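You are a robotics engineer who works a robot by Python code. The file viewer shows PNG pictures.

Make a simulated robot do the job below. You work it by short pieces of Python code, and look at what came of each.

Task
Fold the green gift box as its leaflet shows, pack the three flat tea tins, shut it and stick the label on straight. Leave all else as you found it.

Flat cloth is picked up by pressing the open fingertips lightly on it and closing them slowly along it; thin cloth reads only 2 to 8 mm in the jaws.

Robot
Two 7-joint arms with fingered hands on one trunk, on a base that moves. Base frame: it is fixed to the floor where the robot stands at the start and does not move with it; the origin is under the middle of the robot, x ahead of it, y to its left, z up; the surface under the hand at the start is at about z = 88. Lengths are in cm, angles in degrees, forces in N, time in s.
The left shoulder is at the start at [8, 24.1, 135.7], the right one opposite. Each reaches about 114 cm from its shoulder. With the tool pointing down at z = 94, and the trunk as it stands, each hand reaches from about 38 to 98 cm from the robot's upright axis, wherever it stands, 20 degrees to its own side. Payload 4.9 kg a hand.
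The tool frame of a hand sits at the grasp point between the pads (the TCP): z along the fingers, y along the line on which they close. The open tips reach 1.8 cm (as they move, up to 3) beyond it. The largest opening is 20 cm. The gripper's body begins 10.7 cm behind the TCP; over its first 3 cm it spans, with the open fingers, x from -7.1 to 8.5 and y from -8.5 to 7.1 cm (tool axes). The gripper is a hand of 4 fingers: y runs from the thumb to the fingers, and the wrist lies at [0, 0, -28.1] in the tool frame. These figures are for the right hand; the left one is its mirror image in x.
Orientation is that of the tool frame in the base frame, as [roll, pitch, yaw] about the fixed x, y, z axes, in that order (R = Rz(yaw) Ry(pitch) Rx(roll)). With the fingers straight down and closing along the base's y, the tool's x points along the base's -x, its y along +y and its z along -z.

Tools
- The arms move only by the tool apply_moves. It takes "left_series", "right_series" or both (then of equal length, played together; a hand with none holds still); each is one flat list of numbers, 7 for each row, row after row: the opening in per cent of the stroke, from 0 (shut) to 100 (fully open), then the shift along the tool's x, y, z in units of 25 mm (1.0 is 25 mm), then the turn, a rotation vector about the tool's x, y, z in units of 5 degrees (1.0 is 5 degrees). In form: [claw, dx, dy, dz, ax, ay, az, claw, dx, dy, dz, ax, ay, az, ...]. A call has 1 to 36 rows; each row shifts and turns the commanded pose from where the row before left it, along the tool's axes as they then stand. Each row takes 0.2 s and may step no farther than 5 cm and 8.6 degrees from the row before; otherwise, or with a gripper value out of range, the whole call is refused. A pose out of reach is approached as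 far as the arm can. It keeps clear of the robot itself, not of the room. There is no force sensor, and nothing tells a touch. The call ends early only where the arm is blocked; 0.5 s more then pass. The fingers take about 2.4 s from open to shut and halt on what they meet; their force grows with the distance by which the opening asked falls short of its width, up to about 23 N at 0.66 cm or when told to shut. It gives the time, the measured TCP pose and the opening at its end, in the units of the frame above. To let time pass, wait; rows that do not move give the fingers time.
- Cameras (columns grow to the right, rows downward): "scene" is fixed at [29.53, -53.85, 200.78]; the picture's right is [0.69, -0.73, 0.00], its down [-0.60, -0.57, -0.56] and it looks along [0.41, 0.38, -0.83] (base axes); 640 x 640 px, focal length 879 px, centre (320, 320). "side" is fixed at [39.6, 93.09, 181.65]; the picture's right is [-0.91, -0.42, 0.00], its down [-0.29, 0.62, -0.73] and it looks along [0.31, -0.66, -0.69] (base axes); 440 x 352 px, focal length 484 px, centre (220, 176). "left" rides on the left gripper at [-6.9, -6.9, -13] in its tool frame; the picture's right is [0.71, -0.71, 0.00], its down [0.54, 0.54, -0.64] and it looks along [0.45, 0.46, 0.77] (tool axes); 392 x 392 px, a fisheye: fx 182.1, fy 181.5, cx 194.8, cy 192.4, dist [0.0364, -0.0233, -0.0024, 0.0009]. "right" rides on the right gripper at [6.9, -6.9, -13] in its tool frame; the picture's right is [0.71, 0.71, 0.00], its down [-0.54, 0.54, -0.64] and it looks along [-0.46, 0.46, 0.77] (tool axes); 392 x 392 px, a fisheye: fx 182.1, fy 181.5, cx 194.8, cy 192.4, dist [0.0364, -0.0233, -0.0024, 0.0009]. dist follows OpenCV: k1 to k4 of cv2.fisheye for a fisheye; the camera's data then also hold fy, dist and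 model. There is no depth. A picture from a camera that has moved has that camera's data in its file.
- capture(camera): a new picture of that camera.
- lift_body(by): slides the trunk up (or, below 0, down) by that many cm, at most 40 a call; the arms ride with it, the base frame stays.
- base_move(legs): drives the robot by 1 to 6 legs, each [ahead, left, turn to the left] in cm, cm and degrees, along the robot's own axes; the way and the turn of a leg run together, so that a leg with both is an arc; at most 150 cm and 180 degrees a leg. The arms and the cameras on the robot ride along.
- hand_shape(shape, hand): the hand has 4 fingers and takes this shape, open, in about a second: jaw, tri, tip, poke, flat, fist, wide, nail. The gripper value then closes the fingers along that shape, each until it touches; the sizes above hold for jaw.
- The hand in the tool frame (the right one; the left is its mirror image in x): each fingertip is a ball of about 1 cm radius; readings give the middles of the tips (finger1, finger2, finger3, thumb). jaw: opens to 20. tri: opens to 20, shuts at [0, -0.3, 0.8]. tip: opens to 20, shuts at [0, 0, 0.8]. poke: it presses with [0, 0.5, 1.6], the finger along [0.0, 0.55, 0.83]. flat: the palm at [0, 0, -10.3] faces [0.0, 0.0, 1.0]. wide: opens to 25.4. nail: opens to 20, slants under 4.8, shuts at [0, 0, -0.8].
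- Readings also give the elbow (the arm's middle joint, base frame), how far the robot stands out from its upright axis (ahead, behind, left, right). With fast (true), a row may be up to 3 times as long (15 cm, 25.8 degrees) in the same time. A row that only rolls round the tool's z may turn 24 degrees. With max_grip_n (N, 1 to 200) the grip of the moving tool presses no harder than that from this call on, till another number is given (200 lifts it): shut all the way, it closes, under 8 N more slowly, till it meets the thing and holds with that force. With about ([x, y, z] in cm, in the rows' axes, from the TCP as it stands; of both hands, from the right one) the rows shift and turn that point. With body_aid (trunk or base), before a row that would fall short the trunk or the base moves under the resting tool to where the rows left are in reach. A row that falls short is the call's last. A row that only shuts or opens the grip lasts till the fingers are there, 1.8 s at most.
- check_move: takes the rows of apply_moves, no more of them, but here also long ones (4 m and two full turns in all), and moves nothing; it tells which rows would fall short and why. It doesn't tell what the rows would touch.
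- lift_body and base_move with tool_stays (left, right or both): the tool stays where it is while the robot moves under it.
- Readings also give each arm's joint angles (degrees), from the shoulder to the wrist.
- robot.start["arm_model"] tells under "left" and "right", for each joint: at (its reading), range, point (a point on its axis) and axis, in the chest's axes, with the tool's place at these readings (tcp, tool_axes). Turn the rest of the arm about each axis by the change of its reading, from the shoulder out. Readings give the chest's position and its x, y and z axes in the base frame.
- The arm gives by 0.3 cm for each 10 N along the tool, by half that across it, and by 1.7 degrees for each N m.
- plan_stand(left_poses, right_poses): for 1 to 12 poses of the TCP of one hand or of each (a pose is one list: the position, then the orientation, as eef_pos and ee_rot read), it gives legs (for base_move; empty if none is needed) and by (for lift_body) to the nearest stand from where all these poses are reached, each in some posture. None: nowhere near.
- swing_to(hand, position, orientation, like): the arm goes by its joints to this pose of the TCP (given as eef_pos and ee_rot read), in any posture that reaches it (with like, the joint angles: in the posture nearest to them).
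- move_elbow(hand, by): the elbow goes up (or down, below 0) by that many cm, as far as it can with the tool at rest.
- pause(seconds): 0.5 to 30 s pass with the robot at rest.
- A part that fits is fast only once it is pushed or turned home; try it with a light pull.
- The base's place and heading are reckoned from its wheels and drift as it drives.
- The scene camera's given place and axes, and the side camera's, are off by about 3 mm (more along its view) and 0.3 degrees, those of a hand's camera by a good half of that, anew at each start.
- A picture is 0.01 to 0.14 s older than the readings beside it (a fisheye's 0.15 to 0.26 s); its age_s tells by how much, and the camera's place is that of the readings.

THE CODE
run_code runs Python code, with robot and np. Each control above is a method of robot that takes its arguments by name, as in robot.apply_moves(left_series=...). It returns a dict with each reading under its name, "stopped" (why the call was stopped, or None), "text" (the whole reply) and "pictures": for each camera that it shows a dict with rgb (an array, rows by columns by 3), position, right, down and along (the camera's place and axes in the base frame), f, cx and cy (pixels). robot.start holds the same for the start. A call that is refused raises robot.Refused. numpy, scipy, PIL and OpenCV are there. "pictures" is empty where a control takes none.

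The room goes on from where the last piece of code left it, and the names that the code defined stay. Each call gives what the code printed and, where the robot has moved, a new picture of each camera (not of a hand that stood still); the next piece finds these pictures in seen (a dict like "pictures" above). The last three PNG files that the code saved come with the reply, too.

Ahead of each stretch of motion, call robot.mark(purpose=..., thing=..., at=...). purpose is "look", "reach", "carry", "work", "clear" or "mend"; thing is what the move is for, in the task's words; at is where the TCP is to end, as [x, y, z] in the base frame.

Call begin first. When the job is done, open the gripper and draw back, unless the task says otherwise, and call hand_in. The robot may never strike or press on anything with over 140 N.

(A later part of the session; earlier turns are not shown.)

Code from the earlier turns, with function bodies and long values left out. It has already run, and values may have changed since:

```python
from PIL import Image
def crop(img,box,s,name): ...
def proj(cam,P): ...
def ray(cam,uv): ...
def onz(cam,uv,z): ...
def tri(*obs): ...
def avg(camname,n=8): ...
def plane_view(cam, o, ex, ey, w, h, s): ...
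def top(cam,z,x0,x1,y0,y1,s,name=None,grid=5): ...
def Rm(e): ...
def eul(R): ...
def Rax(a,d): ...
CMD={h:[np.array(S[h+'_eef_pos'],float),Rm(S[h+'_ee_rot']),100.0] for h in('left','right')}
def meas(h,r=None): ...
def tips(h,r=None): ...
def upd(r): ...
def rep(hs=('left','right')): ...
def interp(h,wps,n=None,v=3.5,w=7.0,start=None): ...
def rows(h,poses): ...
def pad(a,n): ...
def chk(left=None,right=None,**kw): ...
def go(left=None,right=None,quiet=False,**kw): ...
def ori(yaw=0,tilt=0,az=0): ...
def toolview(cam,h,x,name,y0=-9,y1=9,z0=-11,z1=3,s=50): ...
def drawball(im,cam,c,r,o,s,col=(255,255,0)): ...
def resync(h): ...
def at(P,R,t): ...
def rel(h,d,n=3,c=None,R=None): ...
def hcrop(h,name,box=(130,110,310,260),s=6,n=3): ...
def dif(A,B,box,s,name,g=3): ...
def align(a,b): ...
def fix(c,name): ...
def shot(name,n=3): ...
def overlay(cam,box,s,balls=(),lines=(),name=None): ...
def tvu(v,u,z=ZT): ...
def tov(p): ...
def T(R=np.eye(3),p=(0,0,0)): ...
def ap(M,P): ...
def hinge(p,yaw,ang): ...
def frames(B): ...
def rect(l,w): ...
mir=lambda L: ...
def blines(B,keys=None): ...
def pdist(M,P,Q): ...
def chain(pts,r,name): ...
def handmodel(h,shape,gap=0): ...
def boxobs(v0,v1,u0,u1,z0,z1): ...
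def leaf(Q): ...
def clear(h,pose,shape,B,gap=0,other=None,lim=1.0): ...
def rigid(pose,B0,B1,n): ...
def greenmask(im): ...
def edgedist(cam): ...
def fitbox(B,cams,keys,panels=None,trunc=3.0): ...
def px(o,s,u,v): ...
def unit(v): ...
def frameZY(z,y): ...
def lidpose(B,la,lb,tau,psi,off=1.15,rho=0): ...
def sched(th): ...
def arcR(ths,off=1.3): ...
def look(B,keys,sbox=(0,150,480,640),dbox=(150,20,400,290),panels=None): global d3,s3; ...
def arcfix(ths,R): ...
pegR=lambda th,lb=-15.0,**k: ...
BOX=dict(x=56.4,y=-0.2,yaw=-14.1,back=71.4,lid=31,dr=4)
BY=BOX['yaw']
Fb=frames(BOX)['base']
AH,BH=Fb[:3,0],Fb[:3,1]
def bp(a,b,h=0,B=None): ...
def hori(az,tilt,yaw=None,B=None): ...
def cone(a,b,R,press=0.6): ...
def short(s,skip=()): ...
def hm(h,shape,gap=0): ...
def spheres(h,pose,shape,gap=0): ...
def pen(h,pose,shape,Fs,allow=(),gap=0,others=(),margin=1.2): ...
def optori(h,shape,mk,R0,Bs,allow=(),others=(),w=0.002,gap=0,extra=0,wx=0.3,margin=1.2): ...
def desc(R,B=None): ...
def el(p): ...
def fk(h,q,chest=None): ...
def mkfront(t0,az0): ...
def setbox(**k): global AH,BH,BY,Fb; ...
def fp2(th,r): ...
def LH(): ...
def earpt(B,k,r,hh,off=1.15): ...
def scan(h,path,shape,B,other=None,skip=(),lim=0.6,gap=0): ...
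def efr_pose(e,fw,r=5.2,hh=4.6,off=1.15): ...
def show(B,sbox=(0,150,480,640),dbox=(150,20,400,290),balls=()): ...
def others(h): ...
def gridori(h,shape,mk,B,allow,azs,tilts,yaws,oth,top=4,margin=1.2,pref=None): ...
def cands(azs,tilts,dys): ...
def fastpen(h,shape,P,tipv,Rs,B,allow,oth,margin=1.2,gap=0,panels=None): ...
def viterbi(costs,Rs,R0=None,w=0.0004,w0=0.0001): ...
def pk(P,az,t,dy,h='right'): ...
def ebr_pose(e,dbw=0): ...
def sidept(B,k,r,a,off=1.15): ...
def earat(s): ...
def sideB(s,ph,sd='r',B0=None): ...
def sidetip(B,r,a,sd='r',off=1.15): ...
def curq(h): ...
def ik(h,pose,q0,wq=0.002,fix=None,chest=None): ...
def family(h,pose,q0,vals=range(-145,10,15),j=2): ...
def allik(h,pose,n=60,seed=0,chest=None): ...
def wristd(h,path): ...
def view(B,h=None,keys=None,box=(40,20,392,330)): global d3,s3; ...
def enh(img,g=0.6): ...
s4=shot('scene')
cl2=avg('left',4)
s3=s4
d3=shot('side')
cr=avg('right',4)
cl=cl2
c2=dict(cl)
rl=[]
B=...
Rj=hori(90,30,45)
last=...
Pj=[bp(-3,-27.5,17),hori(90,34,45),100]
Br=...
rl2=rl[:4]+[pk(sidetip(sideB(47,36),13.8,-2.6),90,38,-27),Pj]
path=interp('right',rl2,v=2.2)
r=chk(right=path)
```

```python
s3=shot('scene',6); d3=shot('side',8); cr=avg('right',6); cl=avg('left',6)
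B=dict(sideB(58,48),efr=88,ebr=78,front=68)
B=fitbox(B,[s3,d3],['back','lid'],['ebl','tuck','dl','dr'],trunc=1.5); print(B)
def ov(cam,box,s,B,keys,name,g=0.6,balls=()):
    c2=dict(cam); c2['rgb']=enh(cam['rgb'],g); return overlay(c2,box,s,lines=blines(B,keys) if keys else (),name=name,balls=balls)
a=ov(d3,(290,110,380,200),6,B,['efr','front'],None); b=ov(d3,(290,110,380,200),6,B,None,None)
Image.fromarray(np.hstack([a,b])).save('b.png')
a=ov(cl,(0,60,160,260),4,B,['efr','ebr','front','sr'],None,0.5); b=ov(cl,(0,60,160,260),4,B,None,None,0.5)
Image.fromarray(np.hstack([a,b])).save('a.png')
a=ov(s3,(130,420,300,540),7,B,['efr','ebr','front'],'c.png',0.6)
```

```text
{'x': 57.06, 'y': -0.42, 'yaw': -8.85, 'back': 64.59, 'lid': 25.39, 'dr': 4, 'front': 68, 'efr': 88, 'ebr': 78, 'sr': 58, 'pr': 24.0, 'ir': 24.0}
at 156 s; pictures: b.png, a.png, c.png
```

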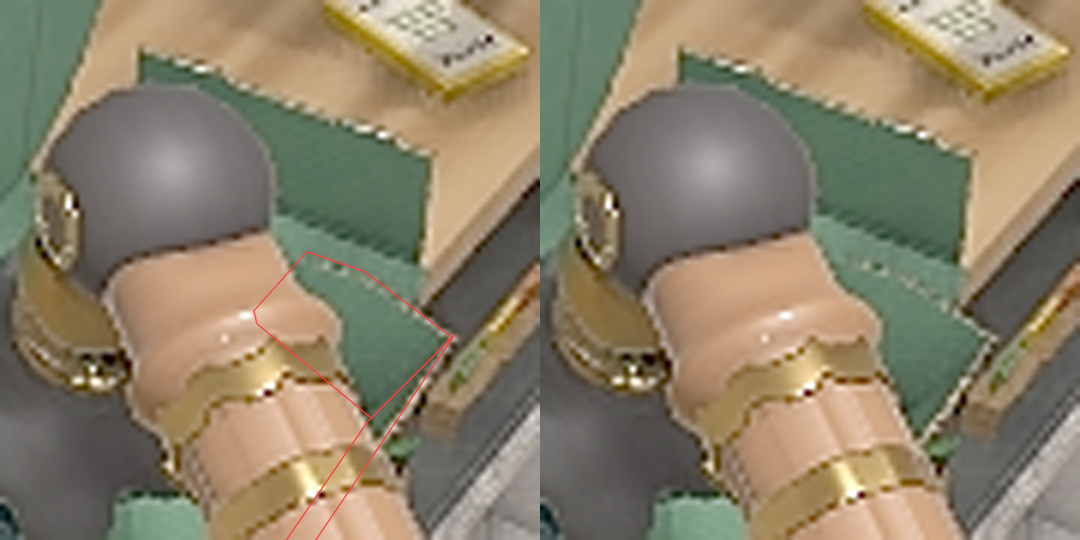

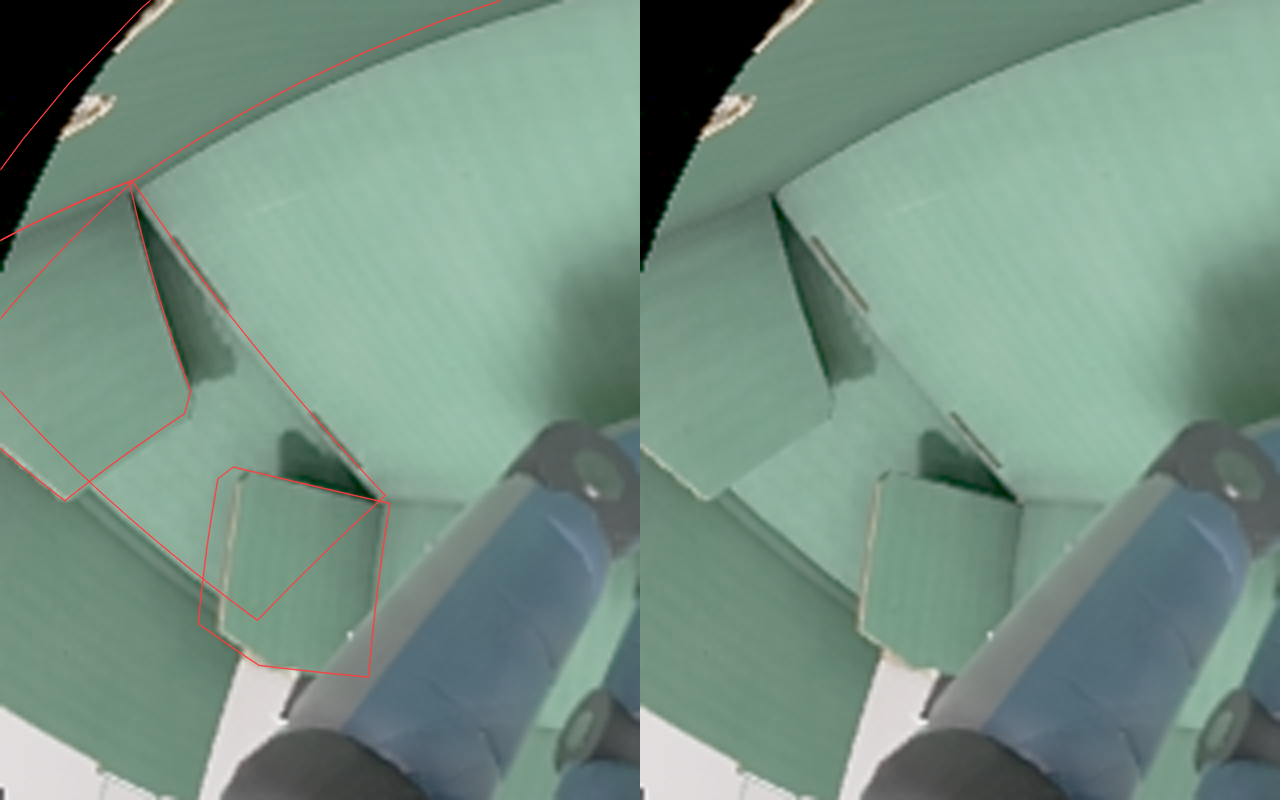

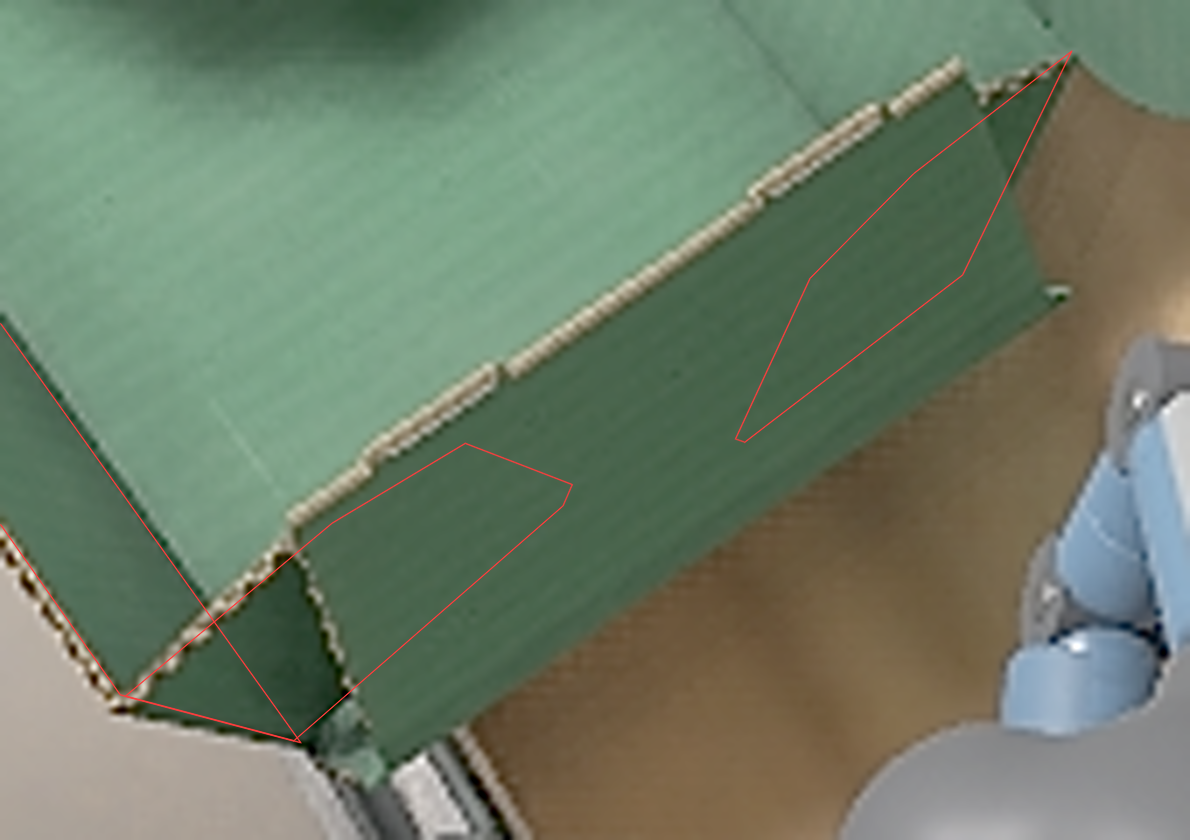

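```python
setbox(front=67,back=64.6,lid=25.4,efr=91,ebr=82,sr=58,pr=24,ir=24)
resync('right')
def flappt(B,r,la,off=1.15,k='dr'): return ap(frames(B)[k],[r,la if k=='dr' else -la,-off])
def frontpt(w,r,b,off=1.15): return ap(frames(dict(BOX,front=w))['front'],[r,-b,-off])
nb=[pk(bp(7,-25,15),100,47,-30),pk(bp(12.3,-21,14.2),110,56,-15),pk(flappt(dict(BOX,back=61),5.0,7.6),114,59,-8),pk(flappt(dict(BOX,back=70),5.0,7.6),114,59,-8),pk(flappt(dict(BOX,back=79,lid=24),5.0,7.6),112,59,-8)]
for W,bw in zip(nb,(64.6,64.6,64.6,70,79)): print(W[0].round(1),clear('right',W,'poke',dict(BOX,back=bw),other=LH(),lim=1.0))
nf=[pk(bp(9.6,-20.5,14.3),108,56,-12),pk(bp(0,-23.5,11.5),85,44,-22),pk(bp(-11.5,-17,8),58,32,-25),pk(frontpt(58,6.3,-10.3),48,28,-25),pk(frontpt(70,6.3,-9.8),46,27,-25),pk(frontpt(83,6.3,-9.8),46,27,-25)]
for W,fw in zip(nf,(67,67,67,67,70,83)): print(W[0].round(1),clear('right',W,'poke',dict(BOX,back=72,front=fw),other=LH(),lim=1.0))
p1=interp('right',nb,v=3.0); p2=interp('right',nf,v=3.2,start=p1[-1]); print(len(p1),len(p2))
scan('right',p1[:-3],'poke',BOX,LH()); print(); scan('right',p2[1:-3],'poke',dict(BOX,back=72),LH())
r=chk(right=p1+p2)
```

```text
[ 60.1 -26.8 103.4] 
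[ 66.1 -23.7 102.4] 
[ 67.2 -18.7 102.2] th_tip/dr:0.9
[ 65.  -18.4 102.8] th_tip/dr:-0.0
[ 62.9 -18.  103.1] th_tip/dr:0.2
[ 63.5 -22.8 102.5] 
[ 53.2 -24.2  99.9] 
[ 42.7 -15.8  96.5] 
[43.2 -9.  93.4] th_tip/front:1.0
[44.3 -8.6 94.2] th_tip/front:-0.0 th_tip/efr:0.9
[45.6 -8.8 94.8] th_tip/front:-0.0 th_tip/efr:0.9 f3/sr:0.9 f3/pr:0.7 f3/ir:0.4 f3_tip/ir:0.8
14 18

12 [ 42.7 -14.8  96. ] f2/ir:0.3
13 [ 42.8 -11.9  94.6] f2/ir:0.1
every row is in reach
right fingertips at the last pose, as now bent (base frame): [[43.4, -6.7, 98.7], [47.2, -9.4, 99.5], [45.1, -13.2, 97.3], [45.9, -8.6, 93.9]]
at 156 s; pictures: scene, side
```

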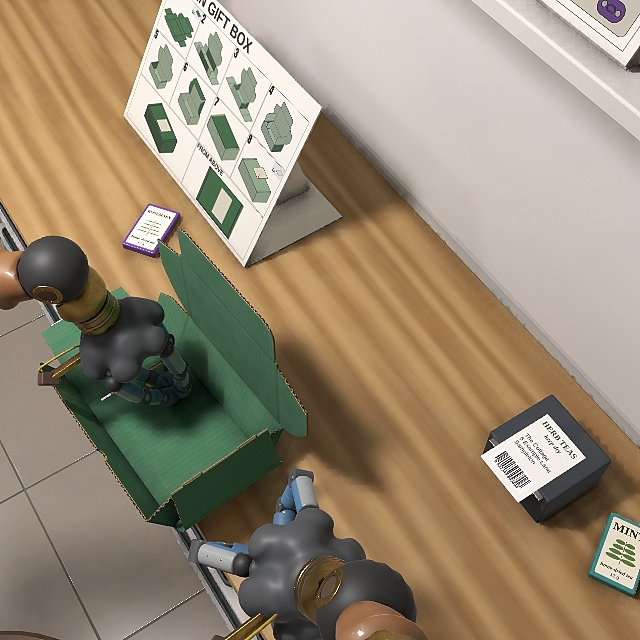

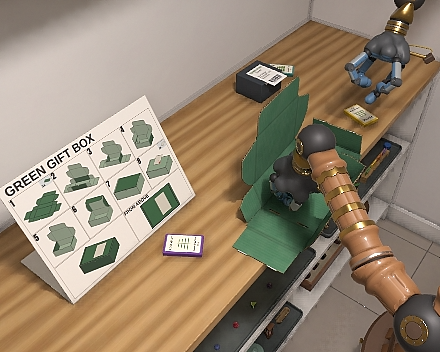

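```python
nf=[pk(bp(9.6,-20.5,14.3),108,56,-12),pk(bp(0,-23.5,11.5),88,45,-22),pk(bp(-11.3,-18.5,8),64,36,-25),pk(bp(-13,-12.5,6),54,33,-27),pk(frontpt(59,6.3,-8.6),48,29,-27),pk(frontpt(70,6.3,-8.2),46,27,-27),pk(frontpt(85,6.3,-8.2),46,27,-27)]
p1=interp('right',nb,v=3.0); p2=interp('right',nf,v=3.0,start=p1[-1]); print(len(p1),len(p2))
bad=scan('right',p2[1:-4],'poke',dict(BOX,back=72),LH(),lim=0.5); print(clear('right',p2[-1],'poke',dict(BOX,back=72,front=85),other=LH())); print(wristd('right',p2))
r=chk(right=p1+p2)
if 'every row' in r['text'] and not bad:
    robot.mark(purpose='mend',thing='back wall of the gift box',at=list(p1[-1][0])); go(right=p1)
    robot.mark(purpose='mend',thing='front wall of the gift box',at=list(p2[-1][0])); go(right=p2)
    s3=shot('scene'); d3=shot('side'); B=fitbox(dict(BOX,back=72,front=85),[s3,d3],['back','lid'],['ebl','tuck','dl','dr'],trunc=1.5); print(B); show(B)
```

```text
14 19
13 [ 41.9 -12.5  94.9] f2/ir:0.2
th_tip/front:-0.0 f3/pr:0.9 f3/ir:0.1
[63.5, 63.6, 62.4, 59.7, 56.2, 52.2, 48.4, 44.8, 40.9, 36.6, 32.4, 28.8, 26.3, 24.7, 23.8, 24.0, 26.0, 28.7, 29.8]
every row is in reach
right fingertips at the last pose, as now bent (base frame): [[43.9, -5.1, 98.7], [47.7, -8.0, 99.5], [45.4, -11.7, 97.3], [46.3, -7.1, 94.0]]
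at 156 s; pictures: scene, side
```

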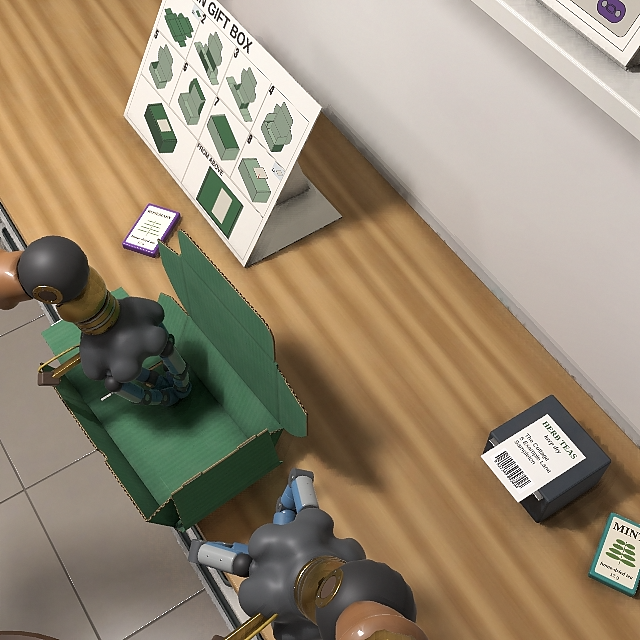

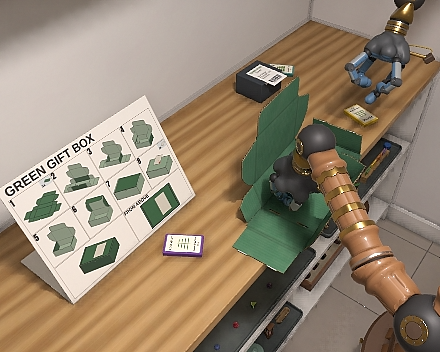

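```python
nf=[pk(bp(9.6,-20.5,14.3),108,56,-12),pk(bp(0,-23.5,11.5),88,45,-18),pk(bp(-11.3,-18.5,8),66,36,-14),pk(bp(-13,-12.5,6),56,33,-10),pk(frontpt(59,6.3,-7.6),49,29,-18),pk(frontpt(70,6.3,-6.8),46,27,-27),pk(frontpt(85,6.3,-6.8),46,27,-27)]
p2=interp('right',nf,v=3.0,start=p1[-1]); print(len(p1),len(p2))
bad=scan('right',p2[1:-3],'poke',dict(BOX,back=72),LH(),lim=0.5); print(clear('right',p2[-1],'poke',dict(BOX,back=72,front=85),other=LH()))
r=chk(right=p1+p2)
if 'every row' in r['text'] and not bad:
    robot.mark(purpose='mend',thing='back wall of the gift box',at=list(p1[-1][0])); go(right=p1)
    robot.mark(purpose='mend',thing='front wall of the gift box',at=list(p2[-1][0])); go(right=p2)
    s3=shot('scene'); d3=shot('side'); B=fitbox(dict(BOX,back=72,front=85),[s3,d3],['back','lid'],['ebl','tuck','dl','dr'],trunc=1.5); print(B); show(B)
```

```text
14 20
15 [43.7 -6.3 93.4] f3_tip/front:0.4
f3/front:0.6 f3_tip/front:0.7 th_tip/front:-0.0 f3/efr:0.7 f3_tip/efr:0.8 f3/ir:0.0
every row is in reach
right fingertips at the last pose, as now bent (base frame): [[44.1, -3.7, 98.8], [47.9, -6.6, 99.5], [45.6, -10.3, 97.4], [46.5, -5.7, 94.0]]
at 156 s; pictures: scene, side
```

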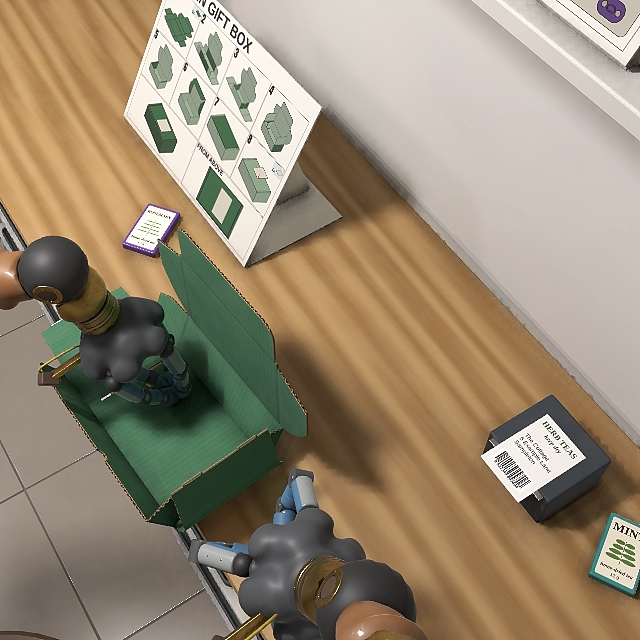

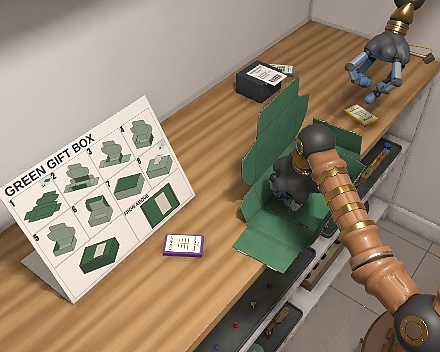

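```python
nf=[pk(bp(9.6,-20.5,14.3),108,56,-12),pk(bp(0,-23.5,11.5),88,45,-18),pk(bp(-11.3,-18.5,8),66,36,-14),pk(bp(-13,-12.5,6.2),56,33,-12),pk(frontpt(59,6.7,-8.0),48,30,-25),pk(frontpt(70,6.6,-7.4),43,29,-34),pk(frontpt(84,6.5,-7.4),42,29,-38)]
p2=interp('right',nf,v=3.0,start=p1[-1]); print(len(p1),len(p2))
bad=scan('right',p2[1:-3],'poke',dict(BOX,back=72),LH(),lim=0.4,skip=['th_tip/front']); print(clear('right',p2[-1],'poke',dict(BOX,back=72,front=84),other=LH()))
r=chk(right=p1+p2)
if 'every row' in r['text'] and not bad:
    robot.mark(purpose='mend',thing='back wall of the gift box',at=list(p1[-1][0])); go(right=p1)
    robot.mark(purpose='mend',thing='front wall of the gift box',at=list(p2[-1][0])); go(right=p2)
    s3=shot('scene'); d3=shot('side'); B=fitbox(dict(BOX,back=72,front=84),[s3,d3],['back','lid'],['ebl','tuck','dl','dr'],trunc=1.5); print(B); show(B)
```

```text
14 22
th_tip/front:-0.0
every row is in reach
right fingertips at the last pose, as now bent (base frame): [[44.5, -4.2, 99.2], [47.5, -7.9, 99.6], [44.4, -10.8, 97.1], [46.3, -6.2, 94.1]]
t 159.0 stopped None
right poke p [ 62.83 -17.99 103.15] err [-0.03  0.04  0.07] rerr [ 0.04  0.06 -0.12] gap 0.02 q [60.0, 71.5, -105.9, 86.5, 134.3, -66.0, -87.1] elb [32.46, -58.65, 130.58]
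   tips tool [[3.42, 0.01, -3.84], [0.03, 3.42, -3.87], [-3.44, 0.0, -3.8], [0.04, -0.02, 0.87]]
   tips base [[60.22, -21.72, 105.54], [63.62, -19.42, 108.05], [66.94, -20.64, 104.69], [62.62, -17.28, 102.69]]
t 165.1 stopped None
right poke p [46.03 -6.42 94.91] err [ 0.   -0.   -0.07] rerr [ 0.03 -0.1   0.16] gap 0.02 q [85.7, 35.2, -128.7, 138.2, 16.0, -85.3, 63.0] elb [12.68, -47.37, 107.57]
   tips tool [[3.42, 0.01, -3.84], [0.03, 3.42, -3.87], [-3.44, 0.0, -3.8], [0.04, -0.02, 0.87]]
   tips base [[44.53, -4.18, 99.29], [47.58, -7.89, 99.61], [44.43, -10.72, 97.2], [46.37, -6.15, 94.15]]
{'x': 57.06, 'y': -0.42, 'yaw': -8.85, 'back': 74.81, 'lid': 24.61, 'dr': 4, 'front': 84, 'efr': 91, 'ebr': 82, 'sr': 58, 'pr': 24, 'ir': 24}
at 165 s; pictures: scene, right, side, a.png, b.png
```

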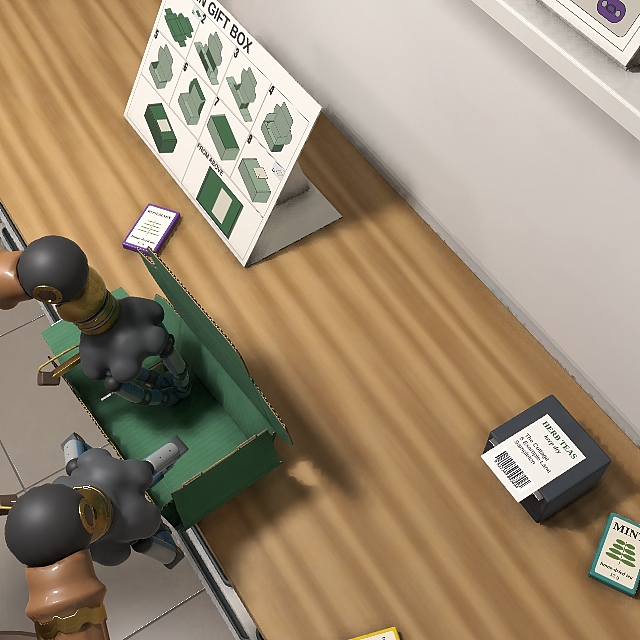

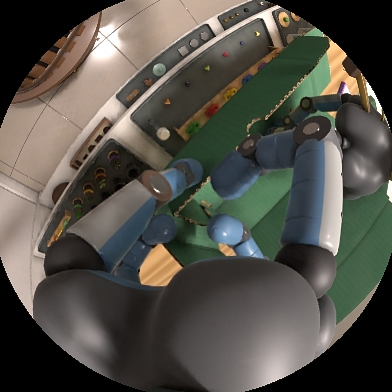

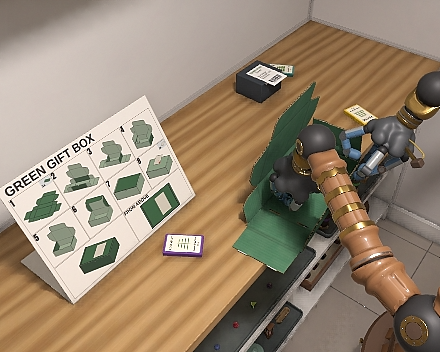

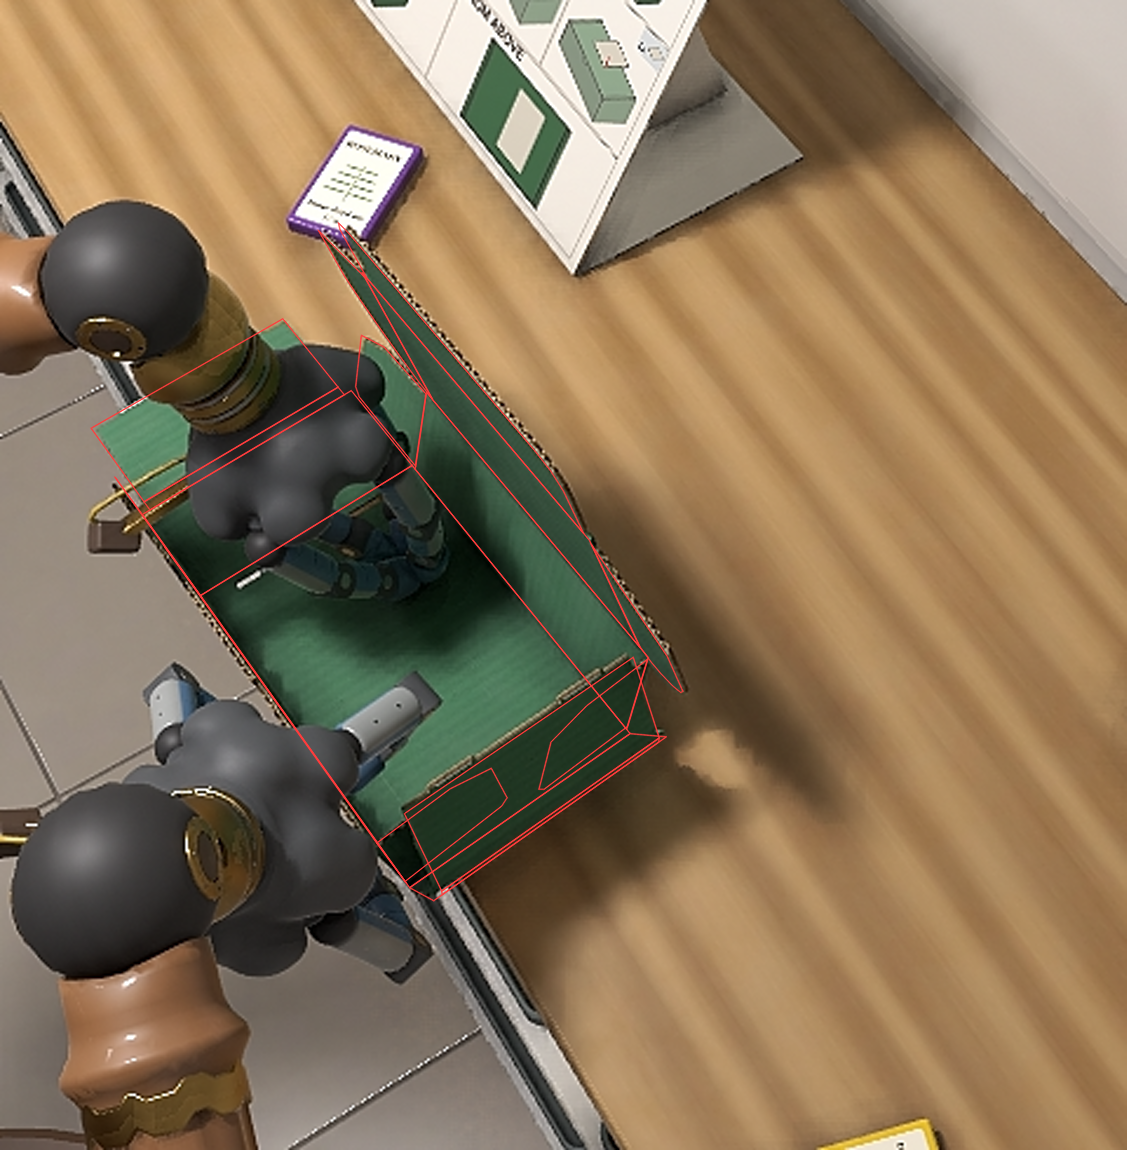

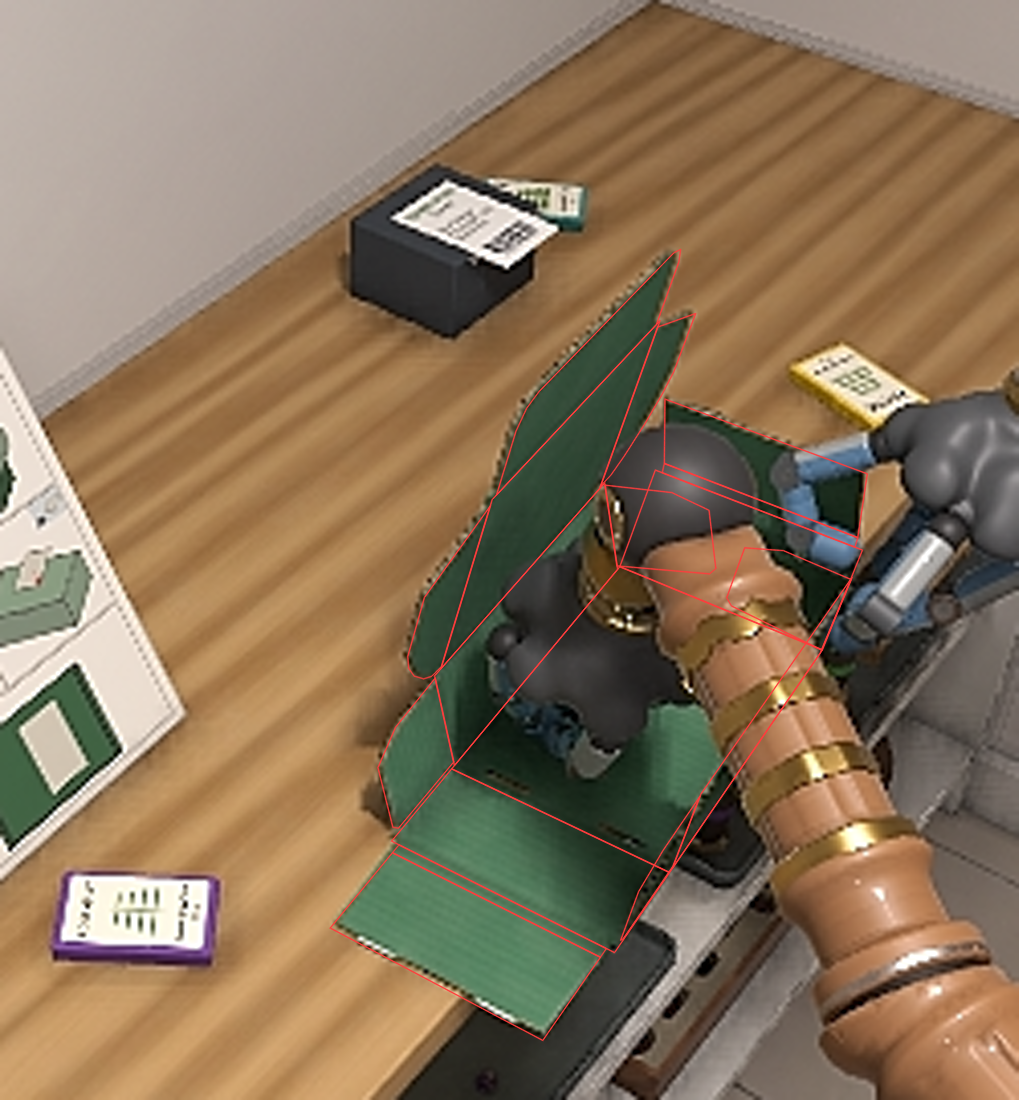

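```python
setbox(back=74.5,lid=24.6)
p=interp('right',[pk(frontpt(91,6.5,-7.4),42,29,-38)],n=3)
robot.mark(purpose='work',thing='front wall of the gift box',at=list(p[-1][0])); go(right=p); upd(robot.pause(seconds=25))
Pj=[bp(-6,-26,16.5),hori(88,36,45),100]
out=[pk(frontpt(72,6.6,-7.6),43,29,-35),pk(bp(-12.8,-11.5,7.2),52,31,-20),pk(bp(-12,-20,11),70,35,-25),Pj]
path=interp('right',out,v=3.0)
B=dict(BOX,front=78)
bad=scan('right',path[3:],'poke',B,LH(),lim=0.3); print('open jaw:',clear('right',Pj,'jaw',B,gap=20,other=LH(),lim=2))
r=chk(right=path)
if 'every row' in r['text'] and not bad:
    robot.mark(purpose='reach',thing='right inner side panel of the gift box',at=list(path[-1][0])); go(right=path)
    r=upd(robot.hand_shape(shape='jaw',hand='right')); CMD['right'][2]=100; rep(['right'])
    s3=shot('scene'); d3=shot('side'); B=fitbox(B,[s3,d3],['front'],['front','efl'],trunc=1.0); B=fitbox(B,[s3,d3],['back','lid'],['ebl','tuck','dl','dr'],trunc=1.5); print(B); show(B)
    cl=avg('left',4); ov(cl,(0,0,392,392),2.5,B,['efr','ebr','front','sr','efl'],'c.png',0.5)
```

```text
t 165.9 stopped None
right poke p [46.79 -6.7  95.11] err [-0.02 -0.16 -0.04] rerr [ 0.03 -0.    0.19] gap 0.02 q [85.2, 34.8, -127.2, 137.6, 16.9, -85.4, 62.1] elb [13.33, -47.23, 107.5]
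   tips tool [[3.42, 0.01, -3.84], [0.03, 3.42, -3.87], [-3.44, 0.0, -3.8], [0.04, -0.02, 0.87]]
   tips base [[45.3, -4.46, 99.49], [48.35, -8.17, 99.81], [45.19, -11.0, 97.4], [47.12, -6.43, 94.35]]
open jaw: 
every row is in reach
right fingertips at the last pose, as now bent (base frame): [[44.6, -25.1, 108.8], [49.4, -25.9, 109.0], [48.9, -29.7, 106.1], [47.2, -24.7, 103.8]]
t 194.5 stopped None
right poke p [ 47.27 -25.29 104.29] err [ 0.14 -0.1  -0.21] rerr [-0.22 -0.1   0.12] gap 0.02 q [83.9, 88.7, -118.0, 130.2, 95.6, -40.6, -1.3] elb [16.49, -67.85, 142.85]
   tips tool [[3.42, 0.01, -3.84], [0.03, 3.42, -3.87], [-3.44, 0.0, -3.8], [0.04, -0.02, 0.87]]
   tips base [[44.74, -25.17, 108.77], [49.49, -25.93, 108.91], [48.97, -29.81, 106.01], [47.33, -24.77, 103.59]]
t 195.4 stopped None
right jaw p [ 47.26 -25.28 104.29] err [ 0.13 -0.09 -0.21] rerr [-0.29 -0.03  0.06] gap 18.73 q [83.9, 88.7, -118.0, 130.3, 95.5, -40.6, -1.2] elb [16.49, -67.85, 142.85]
   tips tool [[10.36, -0.02, 0.88], [0.01, 10.46, 0.84], [-10.44, 0.11, 0.91], [0.01, -10.86, 0.87]]
   tips base [[40.97, -17.73, 107.68], [55.51, -20.03, 108.09], [53.87, -31.82, 99.45], [38.87, -29.72, 98.94]]
{'x': 57.06, 'y': -0.42, 'yaw': -8.85, 'back': 74.79, 'lid': 24.58, 'dr': 4, 'front': 78.68, 'efr': 91, 'ebr': 82, 'sr': 58, 'pr': 24, 'ir': 24}
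at 196 s; pictures: scene, right, side, a.png, b.png, c.png
```

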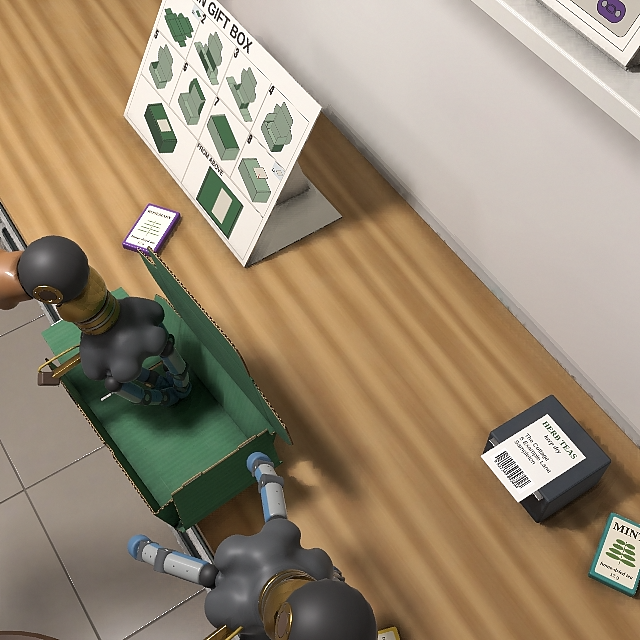

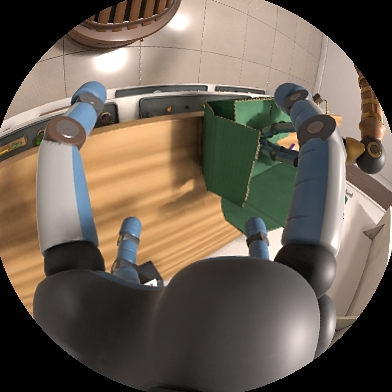

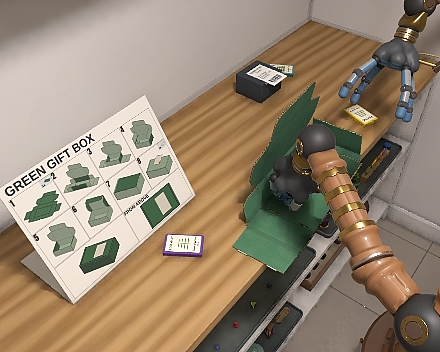

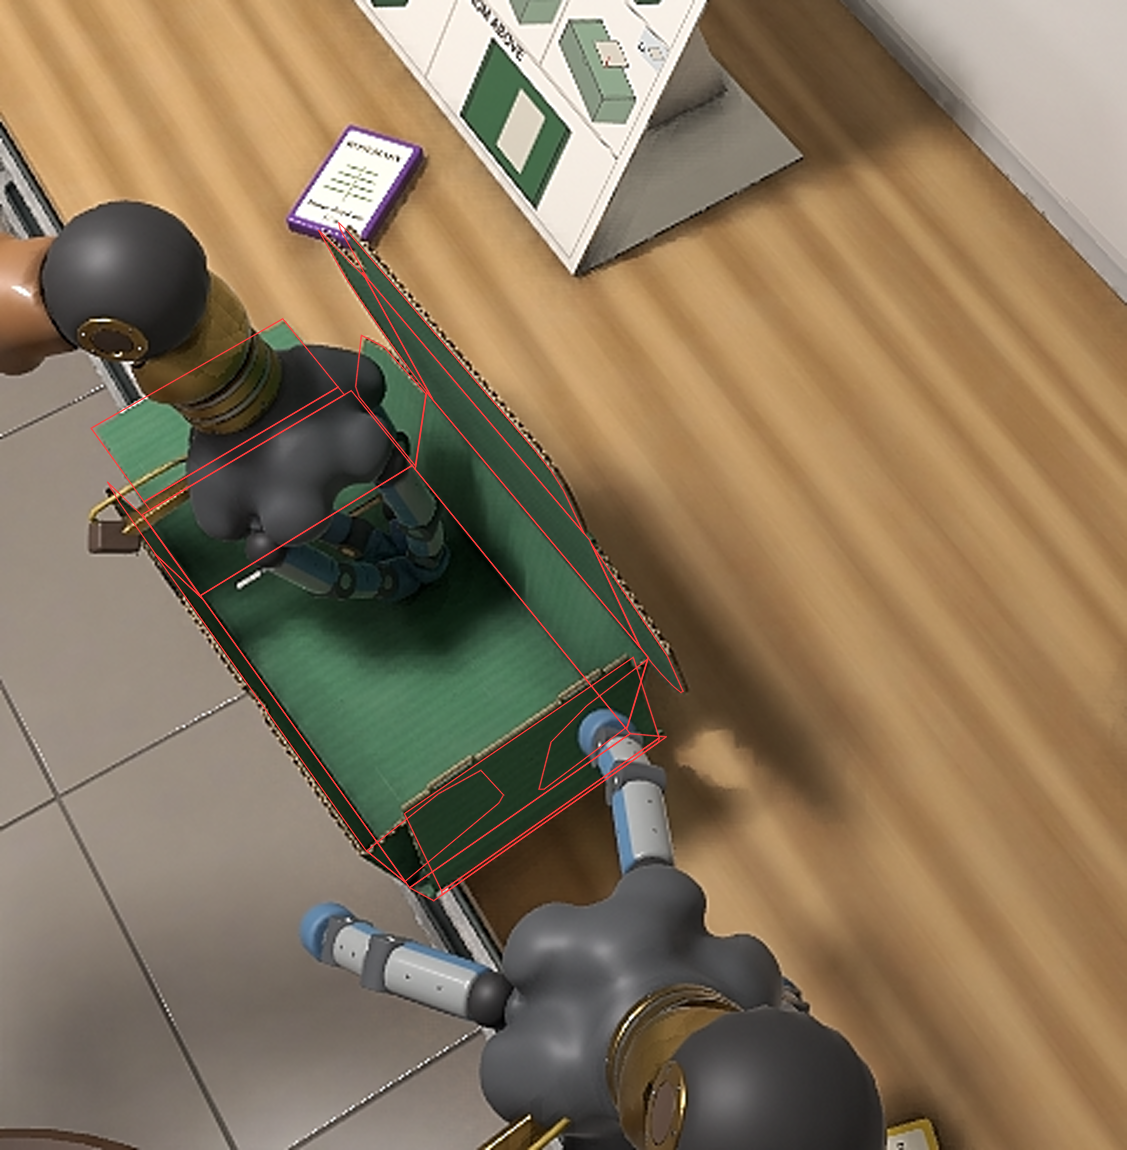

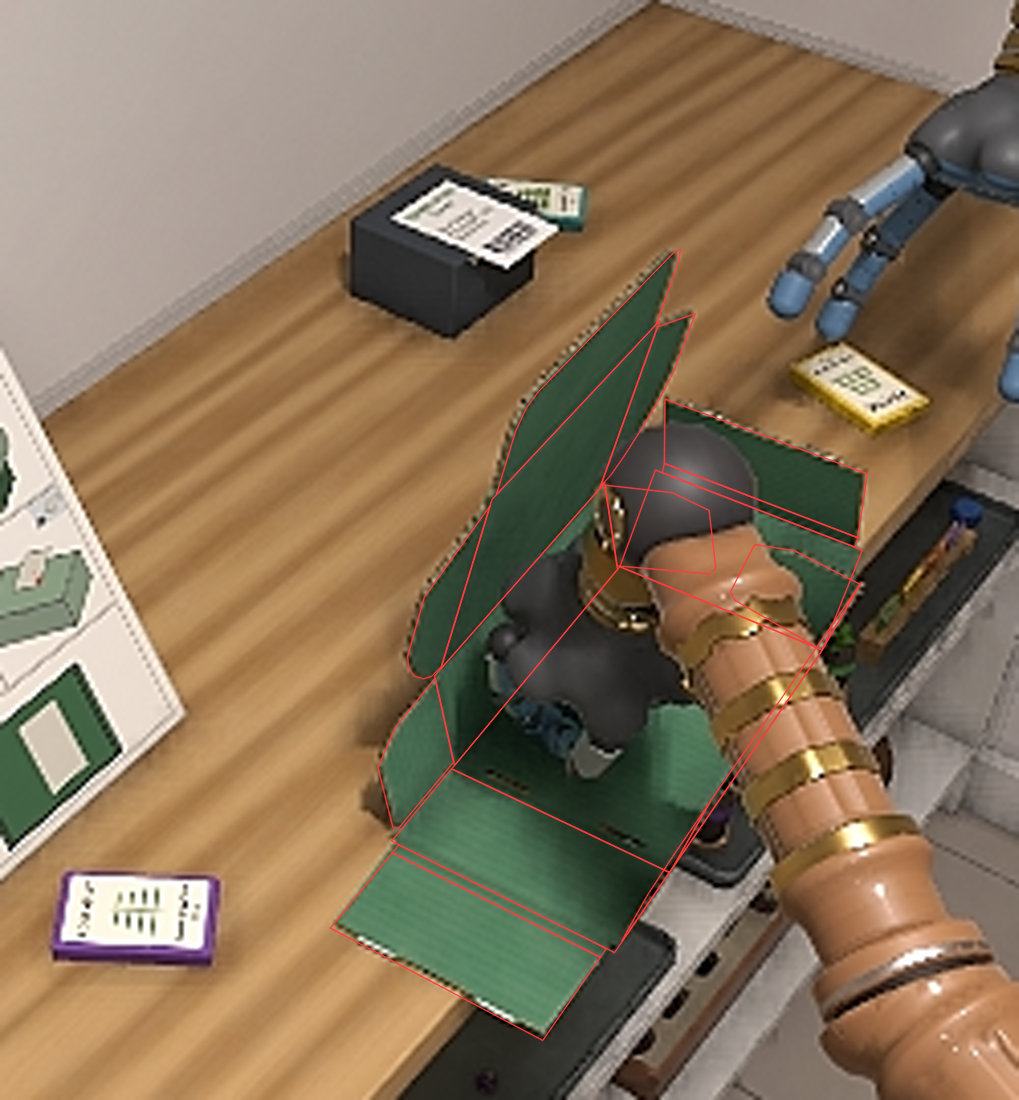

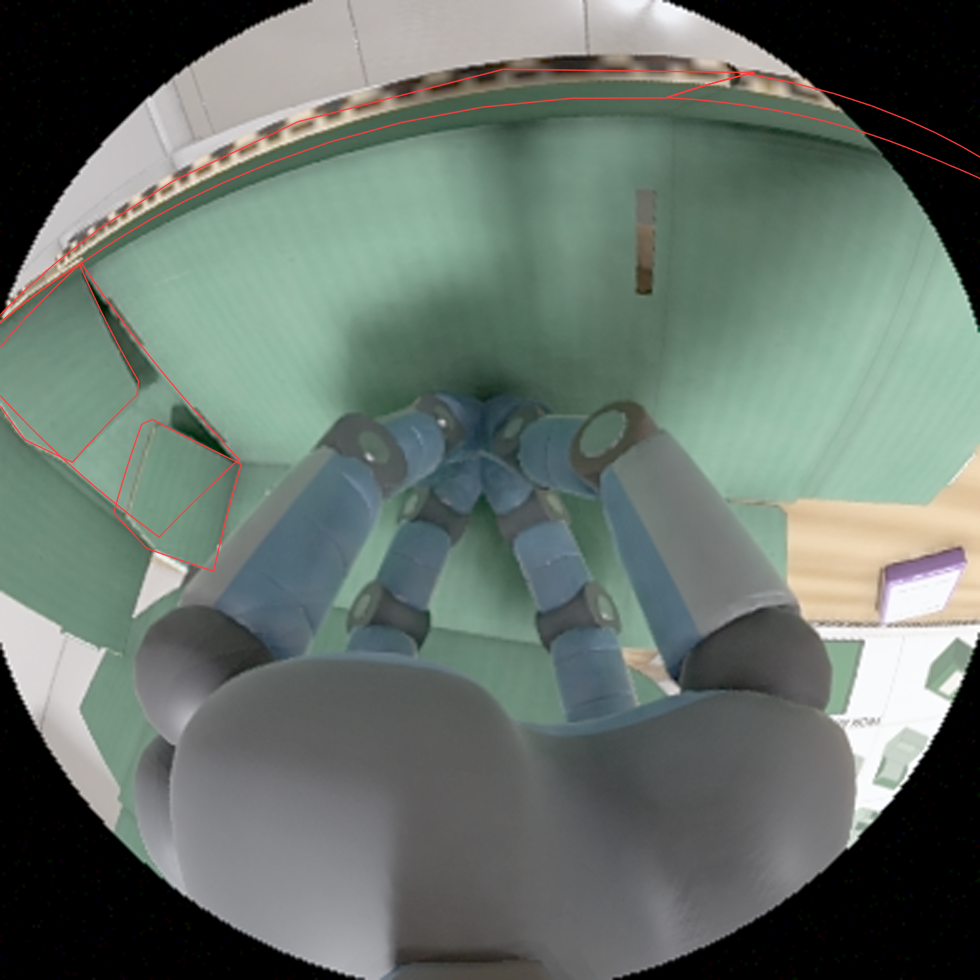

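```python
setbox(front=78.7,back=74.8,lid=24.6); resync('right')
def jawR(tilt,lean,sd='r',yaw=45):
    sg=1 if sd=='r' else -1
    return Rax(BH,-lean)@Rax(AH,sg*tilt)@ori(BY-90+sg*yaw,0,0)
print(desc(jawR(30,0)),desc(jawR(0.01,8)),desc(jawR(30,6)))
def jawpose(B,rho,tilt,r,ac=-2.4,lean=6,sd='r',off=1.12,yaw=45):
    R=jawR(tilt,lean,sd,yaw); inward=BH*(1 if sd=='r' else -1)
    T4=np.array([[r,0,.85],[0,r,.85],[-r,0,.85],[0,-r,.85]])@R.T; i=np.argsort(-(T4@inward))[:2]
    M=frames(B)['i'+sd]; n=M[:3,2]; mid=T4[i].mean(0); extra=((T4[i]-mid)@n).max()
    return [sidept(B,'i'+sd,rho,ac,off+extra)-mid,R,(r-1)*10]
def SB(s,pr,ir,w=None,e=92,sd='r'):
    B=dict(BOX,**{'s'+sd:s,'p'+sd:pr,'i'+sd:ir,'ef'+sd:e,'eb'+sd:e})
    if w: B.update(front=max(w,BOX['front']),back=w)
    return B
def boxc(P): return (np.array(P)-Fb[:3,3])@Fb[:3,:3]
def tips4(W):
    r=1+W[2]/10; return W[0]+np.array([[r,0,.85],[0,r,.85],[-r,0,.85],[0,-r,.85]])@W[1].T
RS=[(58,24,24,None,5.3,36,4.8,2.6),(70,25,25,None,5.3,33,4.8,1.12),(82,28,28,None,5.2,30,4.8,1.12),(90,33,35,None,4.9,26,4.8,1.12),(90,36,48,None,4.5,22,4.7,1.12),(90,36,62,80,4.2,18,4.5,1.12),(90,40,75,84,4.0,14,4.3,1.12),(90,52,82,87,4.0,10,3.9,1.12),(90,66,86,88,4.2,6,3.5,1.12),(90,80,88,89,4.4,2,2.8,1.12),(90,90,90,90,4.5,0,2.15,1.12)]
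Lp=cone(*boxc(CMD['left'][0]+CMD['left'][1]@np.array([0,0,.9]))[:2],hori(-27,31,-48),0.6); print(CMD['left'][0].round(2),Lp[0].round(2),boxc(Lp[0]).round(1))
for s,pr,ir,w,rho,t,r_,off in RS:
    B=SB(s,pr,ir,w); W=jawpose(B,rho,t,r_,off=off)
    print(s,pr+ir,boxc(tips4(W)).round(1).tolist(),'|',clear('right',W,'jaw',B,gap=W[2]/5,other=('left',Lp,'jaw',0),lim=0.6))
for w in(75,85,90): print('left:',w,clear('left',Lp,'jaw',SB(90,36,62,w),lim=0.8),'| now:',clear('left',CMD['left'],'jaw',SB(90,36,62,w),lim=0.8))
_=chk(left=interp('left',[Lp],n=6))
```

```text
[90. 30. 45.] [ 0.  8. 45.] [80. 31. 47.]
[61.11  4.8  89.62] [60.93  4.82 89.93] [3.  5.8 1.8]
58 48 [[-5.8, -17.1, 12.5], [1.0, -17.1, 13.2], [1.4, -22.5, 9.2], [-5.4, -22.5, 8.5]] | 
70 50 [[-5.8, -12.8, 12.6], [1.0, -12.8, 13.3], [1.4, -18.5, 9.6], [-5.4, -18.5, 8.9]] | f1_tip/ir:0.0 f2_tip/ir:0.4
82 56 [[-5.8, -9.7, 12.2], [1.0, -9.7, 12.9], [1.3, -15.6, 9.5], [-5.4, -15.6, 8.8]] | f1_tip/ir:0.0 f2_tip/ir:0.5
90 68 [[-5.8, -7.5, 10.9], [1.0, -7.5, 11.6], [1.3, -13.6, 8.6], [-5.5, -13.6, 7.9]] | f1_tip/ir:0.0
90 84 [[-5.7, -7.1, 9.6], [0.9, -7.1, 10.3], [1.2, -13.3, 7.8], [-5.4, -13.3, 7.1]] | f3_tip/sr:0.3 th_tip/sr:0.3 f3_tip/pr:0.3 th_tip/pr:0.3 f1_tip/ir:0.0
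90 98 [[-5.6, -7.1, 8.5], [0.8, -7.1, 9.2], [1.0, -13.1, 7.2], [-5.4, -13.1, 6.6]] | th_tip/efr:0.6 f3_tip/sr:0.1 th_tip/sr:0.1 f3_tip/pr:0.1 th_tip/pr:0.3 f1_tip/ir:0.0
90 115 [[-5.4, -7.2, 7.2], [0.6, -7.2, 7.9], [0.8, -13.1, 6.4], [-5.3, -13.1, 5.8]] | body/lid:0.4 th_tip/efr:0.5 body/dr:0.2 f3_tip/sr:0.0 th_tip/sr:0.0 f3_tip/pr:0.3 th_tip/pr:0.4 f1_tip/ir:0.0 f2_tip/ir:0.6
90 134 [[-5.1, -7.5, 5.7], [0.3, -7.5, 6.3], [0.4, -12.9, 5.4], [-5.0, -12.9, 4.8]] | body/lid:-0.8 body/tuck:-0.6 th_tip/efr:0.3 f3_tip/ebr:0.5 body/dr:-0.6 f3/sr:0.2 f3_tip/sr:-0.1 th/sr:0.2 th_tip/sr:-0.1 f3/pr:0.2 f3_tip/pr:0.2 th/pr:0.2 th_tip/pr:0.5 f1_tip/ir:-0.0 f2_tip/ir:0.4
90 152 [[-4.9, -8.1, 4.3], [0.1, -8.1, 4.8], [0.1, -13.1, 4.3], [-4.8, -13.1, 3.8]] | body/lid:-1.0 body/tuck:-0.8 th/efr:0.6 th_tip/efr:0.5 body/dr:-1.0 f3/sr:0.1 f3_tip/sr:0.0 th/sr:0.1 th_tip/sr:0.0 f3/pr:0.2 th/pr:0.5 f1_tip/ir:-0.0 f2_tip/ir:0.2
90 168 [[-4.4, -9.1, 3.2], [-0.4, -9.1, 3.7], [-0.4, -13.0, 3.5], [-4.4, -13.0, 3.1]] | f1/front:-0.0 body/lid:-1.0 body/tuck:-0.3 th_tip/efr:0.5 body/dr:-1.1 f3/sr:0.4 f3_tip/sr:-0.0 th/sr:0.4 th_tip/sr:-0.0 f1_tip/ir:-0.0 f2_tip/ir:0.1
90 180 [[-3.9, -10.0, 2.7], [-0.9, -10.0, 3.0], [-0.9, -13.1, 3.0], [-3.9, -13.1, 2.7]] | f1/front:-0.1 body/lid:-1.1 body/tuck:-0.0 neck/tuck:0.5 f1/efr:0.6 f1_tip/efr:0.3 f2/efr:0.4 f2_tip/efr:0.2 f3_tip/efr:0.6 th_tip/efr:0.5 body/dr:-1.2 f3/sr:0.3 f3_tip/sr:0.0 th/sr:0.3 th_tip/sr:0.0 f1/ir:0.2 f1_tip/ir:-0.0 f2/ir:0.2 f2_tip/ir:-0.0
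left: 75 f1_tip/base:-0.2 f2_tip/base:0.5 f3_tip/base:0.2 th_tip/base:-0.5 f1_tip/table:0.0 f2_tip/table:0.7 f3_tip/table:0.4 th_tip/table:-0.3 | now: f1_tip/base:-0.4 f2_tip/base:-0.0 f3_tip/base:-0.3 th_tip/base:-0.7 f1_tip/table:-0.2 f2_tip/table:0.2 f3_tip/table:-0.1 th_tip/table:-0.5
left: 85 f1_tip/base:-0.2 f2_tip/base:0.5 f3_tip/base:0.2 th_tip/base:-0.5 body/front:0.4 f1_tip/table:0.0 f2_tip/table:0.7 f3_tip/table:0.4 th_tip/table:-0.3 | now: f1_tip/base:-0.4 f2_tip/base:-0.0 f3_tip/base:-0.3 th_tip/base:-0.7 body/lid:-1.8 wrist/tuck:0.7 f3/dl:0.7 body/dl:-1.4 f1_tip/table:-0.2 f2_tip/table:0.2 f3_tip/table:-0.1 th_tip/table:-0.5
left: 90 f1_tip/base:-0.2 f2_tip/base:0.5 f3_tip/base:0.2 th_tip/base:-0.5 body/front:0.2 body/lid:-0.2 body/efl:0.8 body/dl:-0.1 f1_tip/table:0.0 f2_tip/table:0.7 f3_tip/table:0.4 th_tip/table:-0.3 | now: f1_tip/base:-0.4 f2_tip/base:-0.0 f3_tip/base:-0.3 th_tip/base:-0.7 f2/lid:0.4 f3/lid:-0.1 body/lid:-2.1 neck/lid:-0.1 neck/tuck:-0.5 wrist/tuck:-1.1 f3/dl:-0.3 body/dl:-2.1 neck/dl:0.0 f1_tip/table:-0.2 f2_tip/table:0.2 f3_tip/table:-0.1 th_tip/table:-0.5
every row is in reach
left fingertips at the last pose, as now bent (base frame): [[60.7, 3.9, 89.3], [61.8, 3.6, 89.7], [62.0, 4.9, 89.5], [60.8, 5.2, 89.2]]
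at 196 s; pictures: scene, side
```

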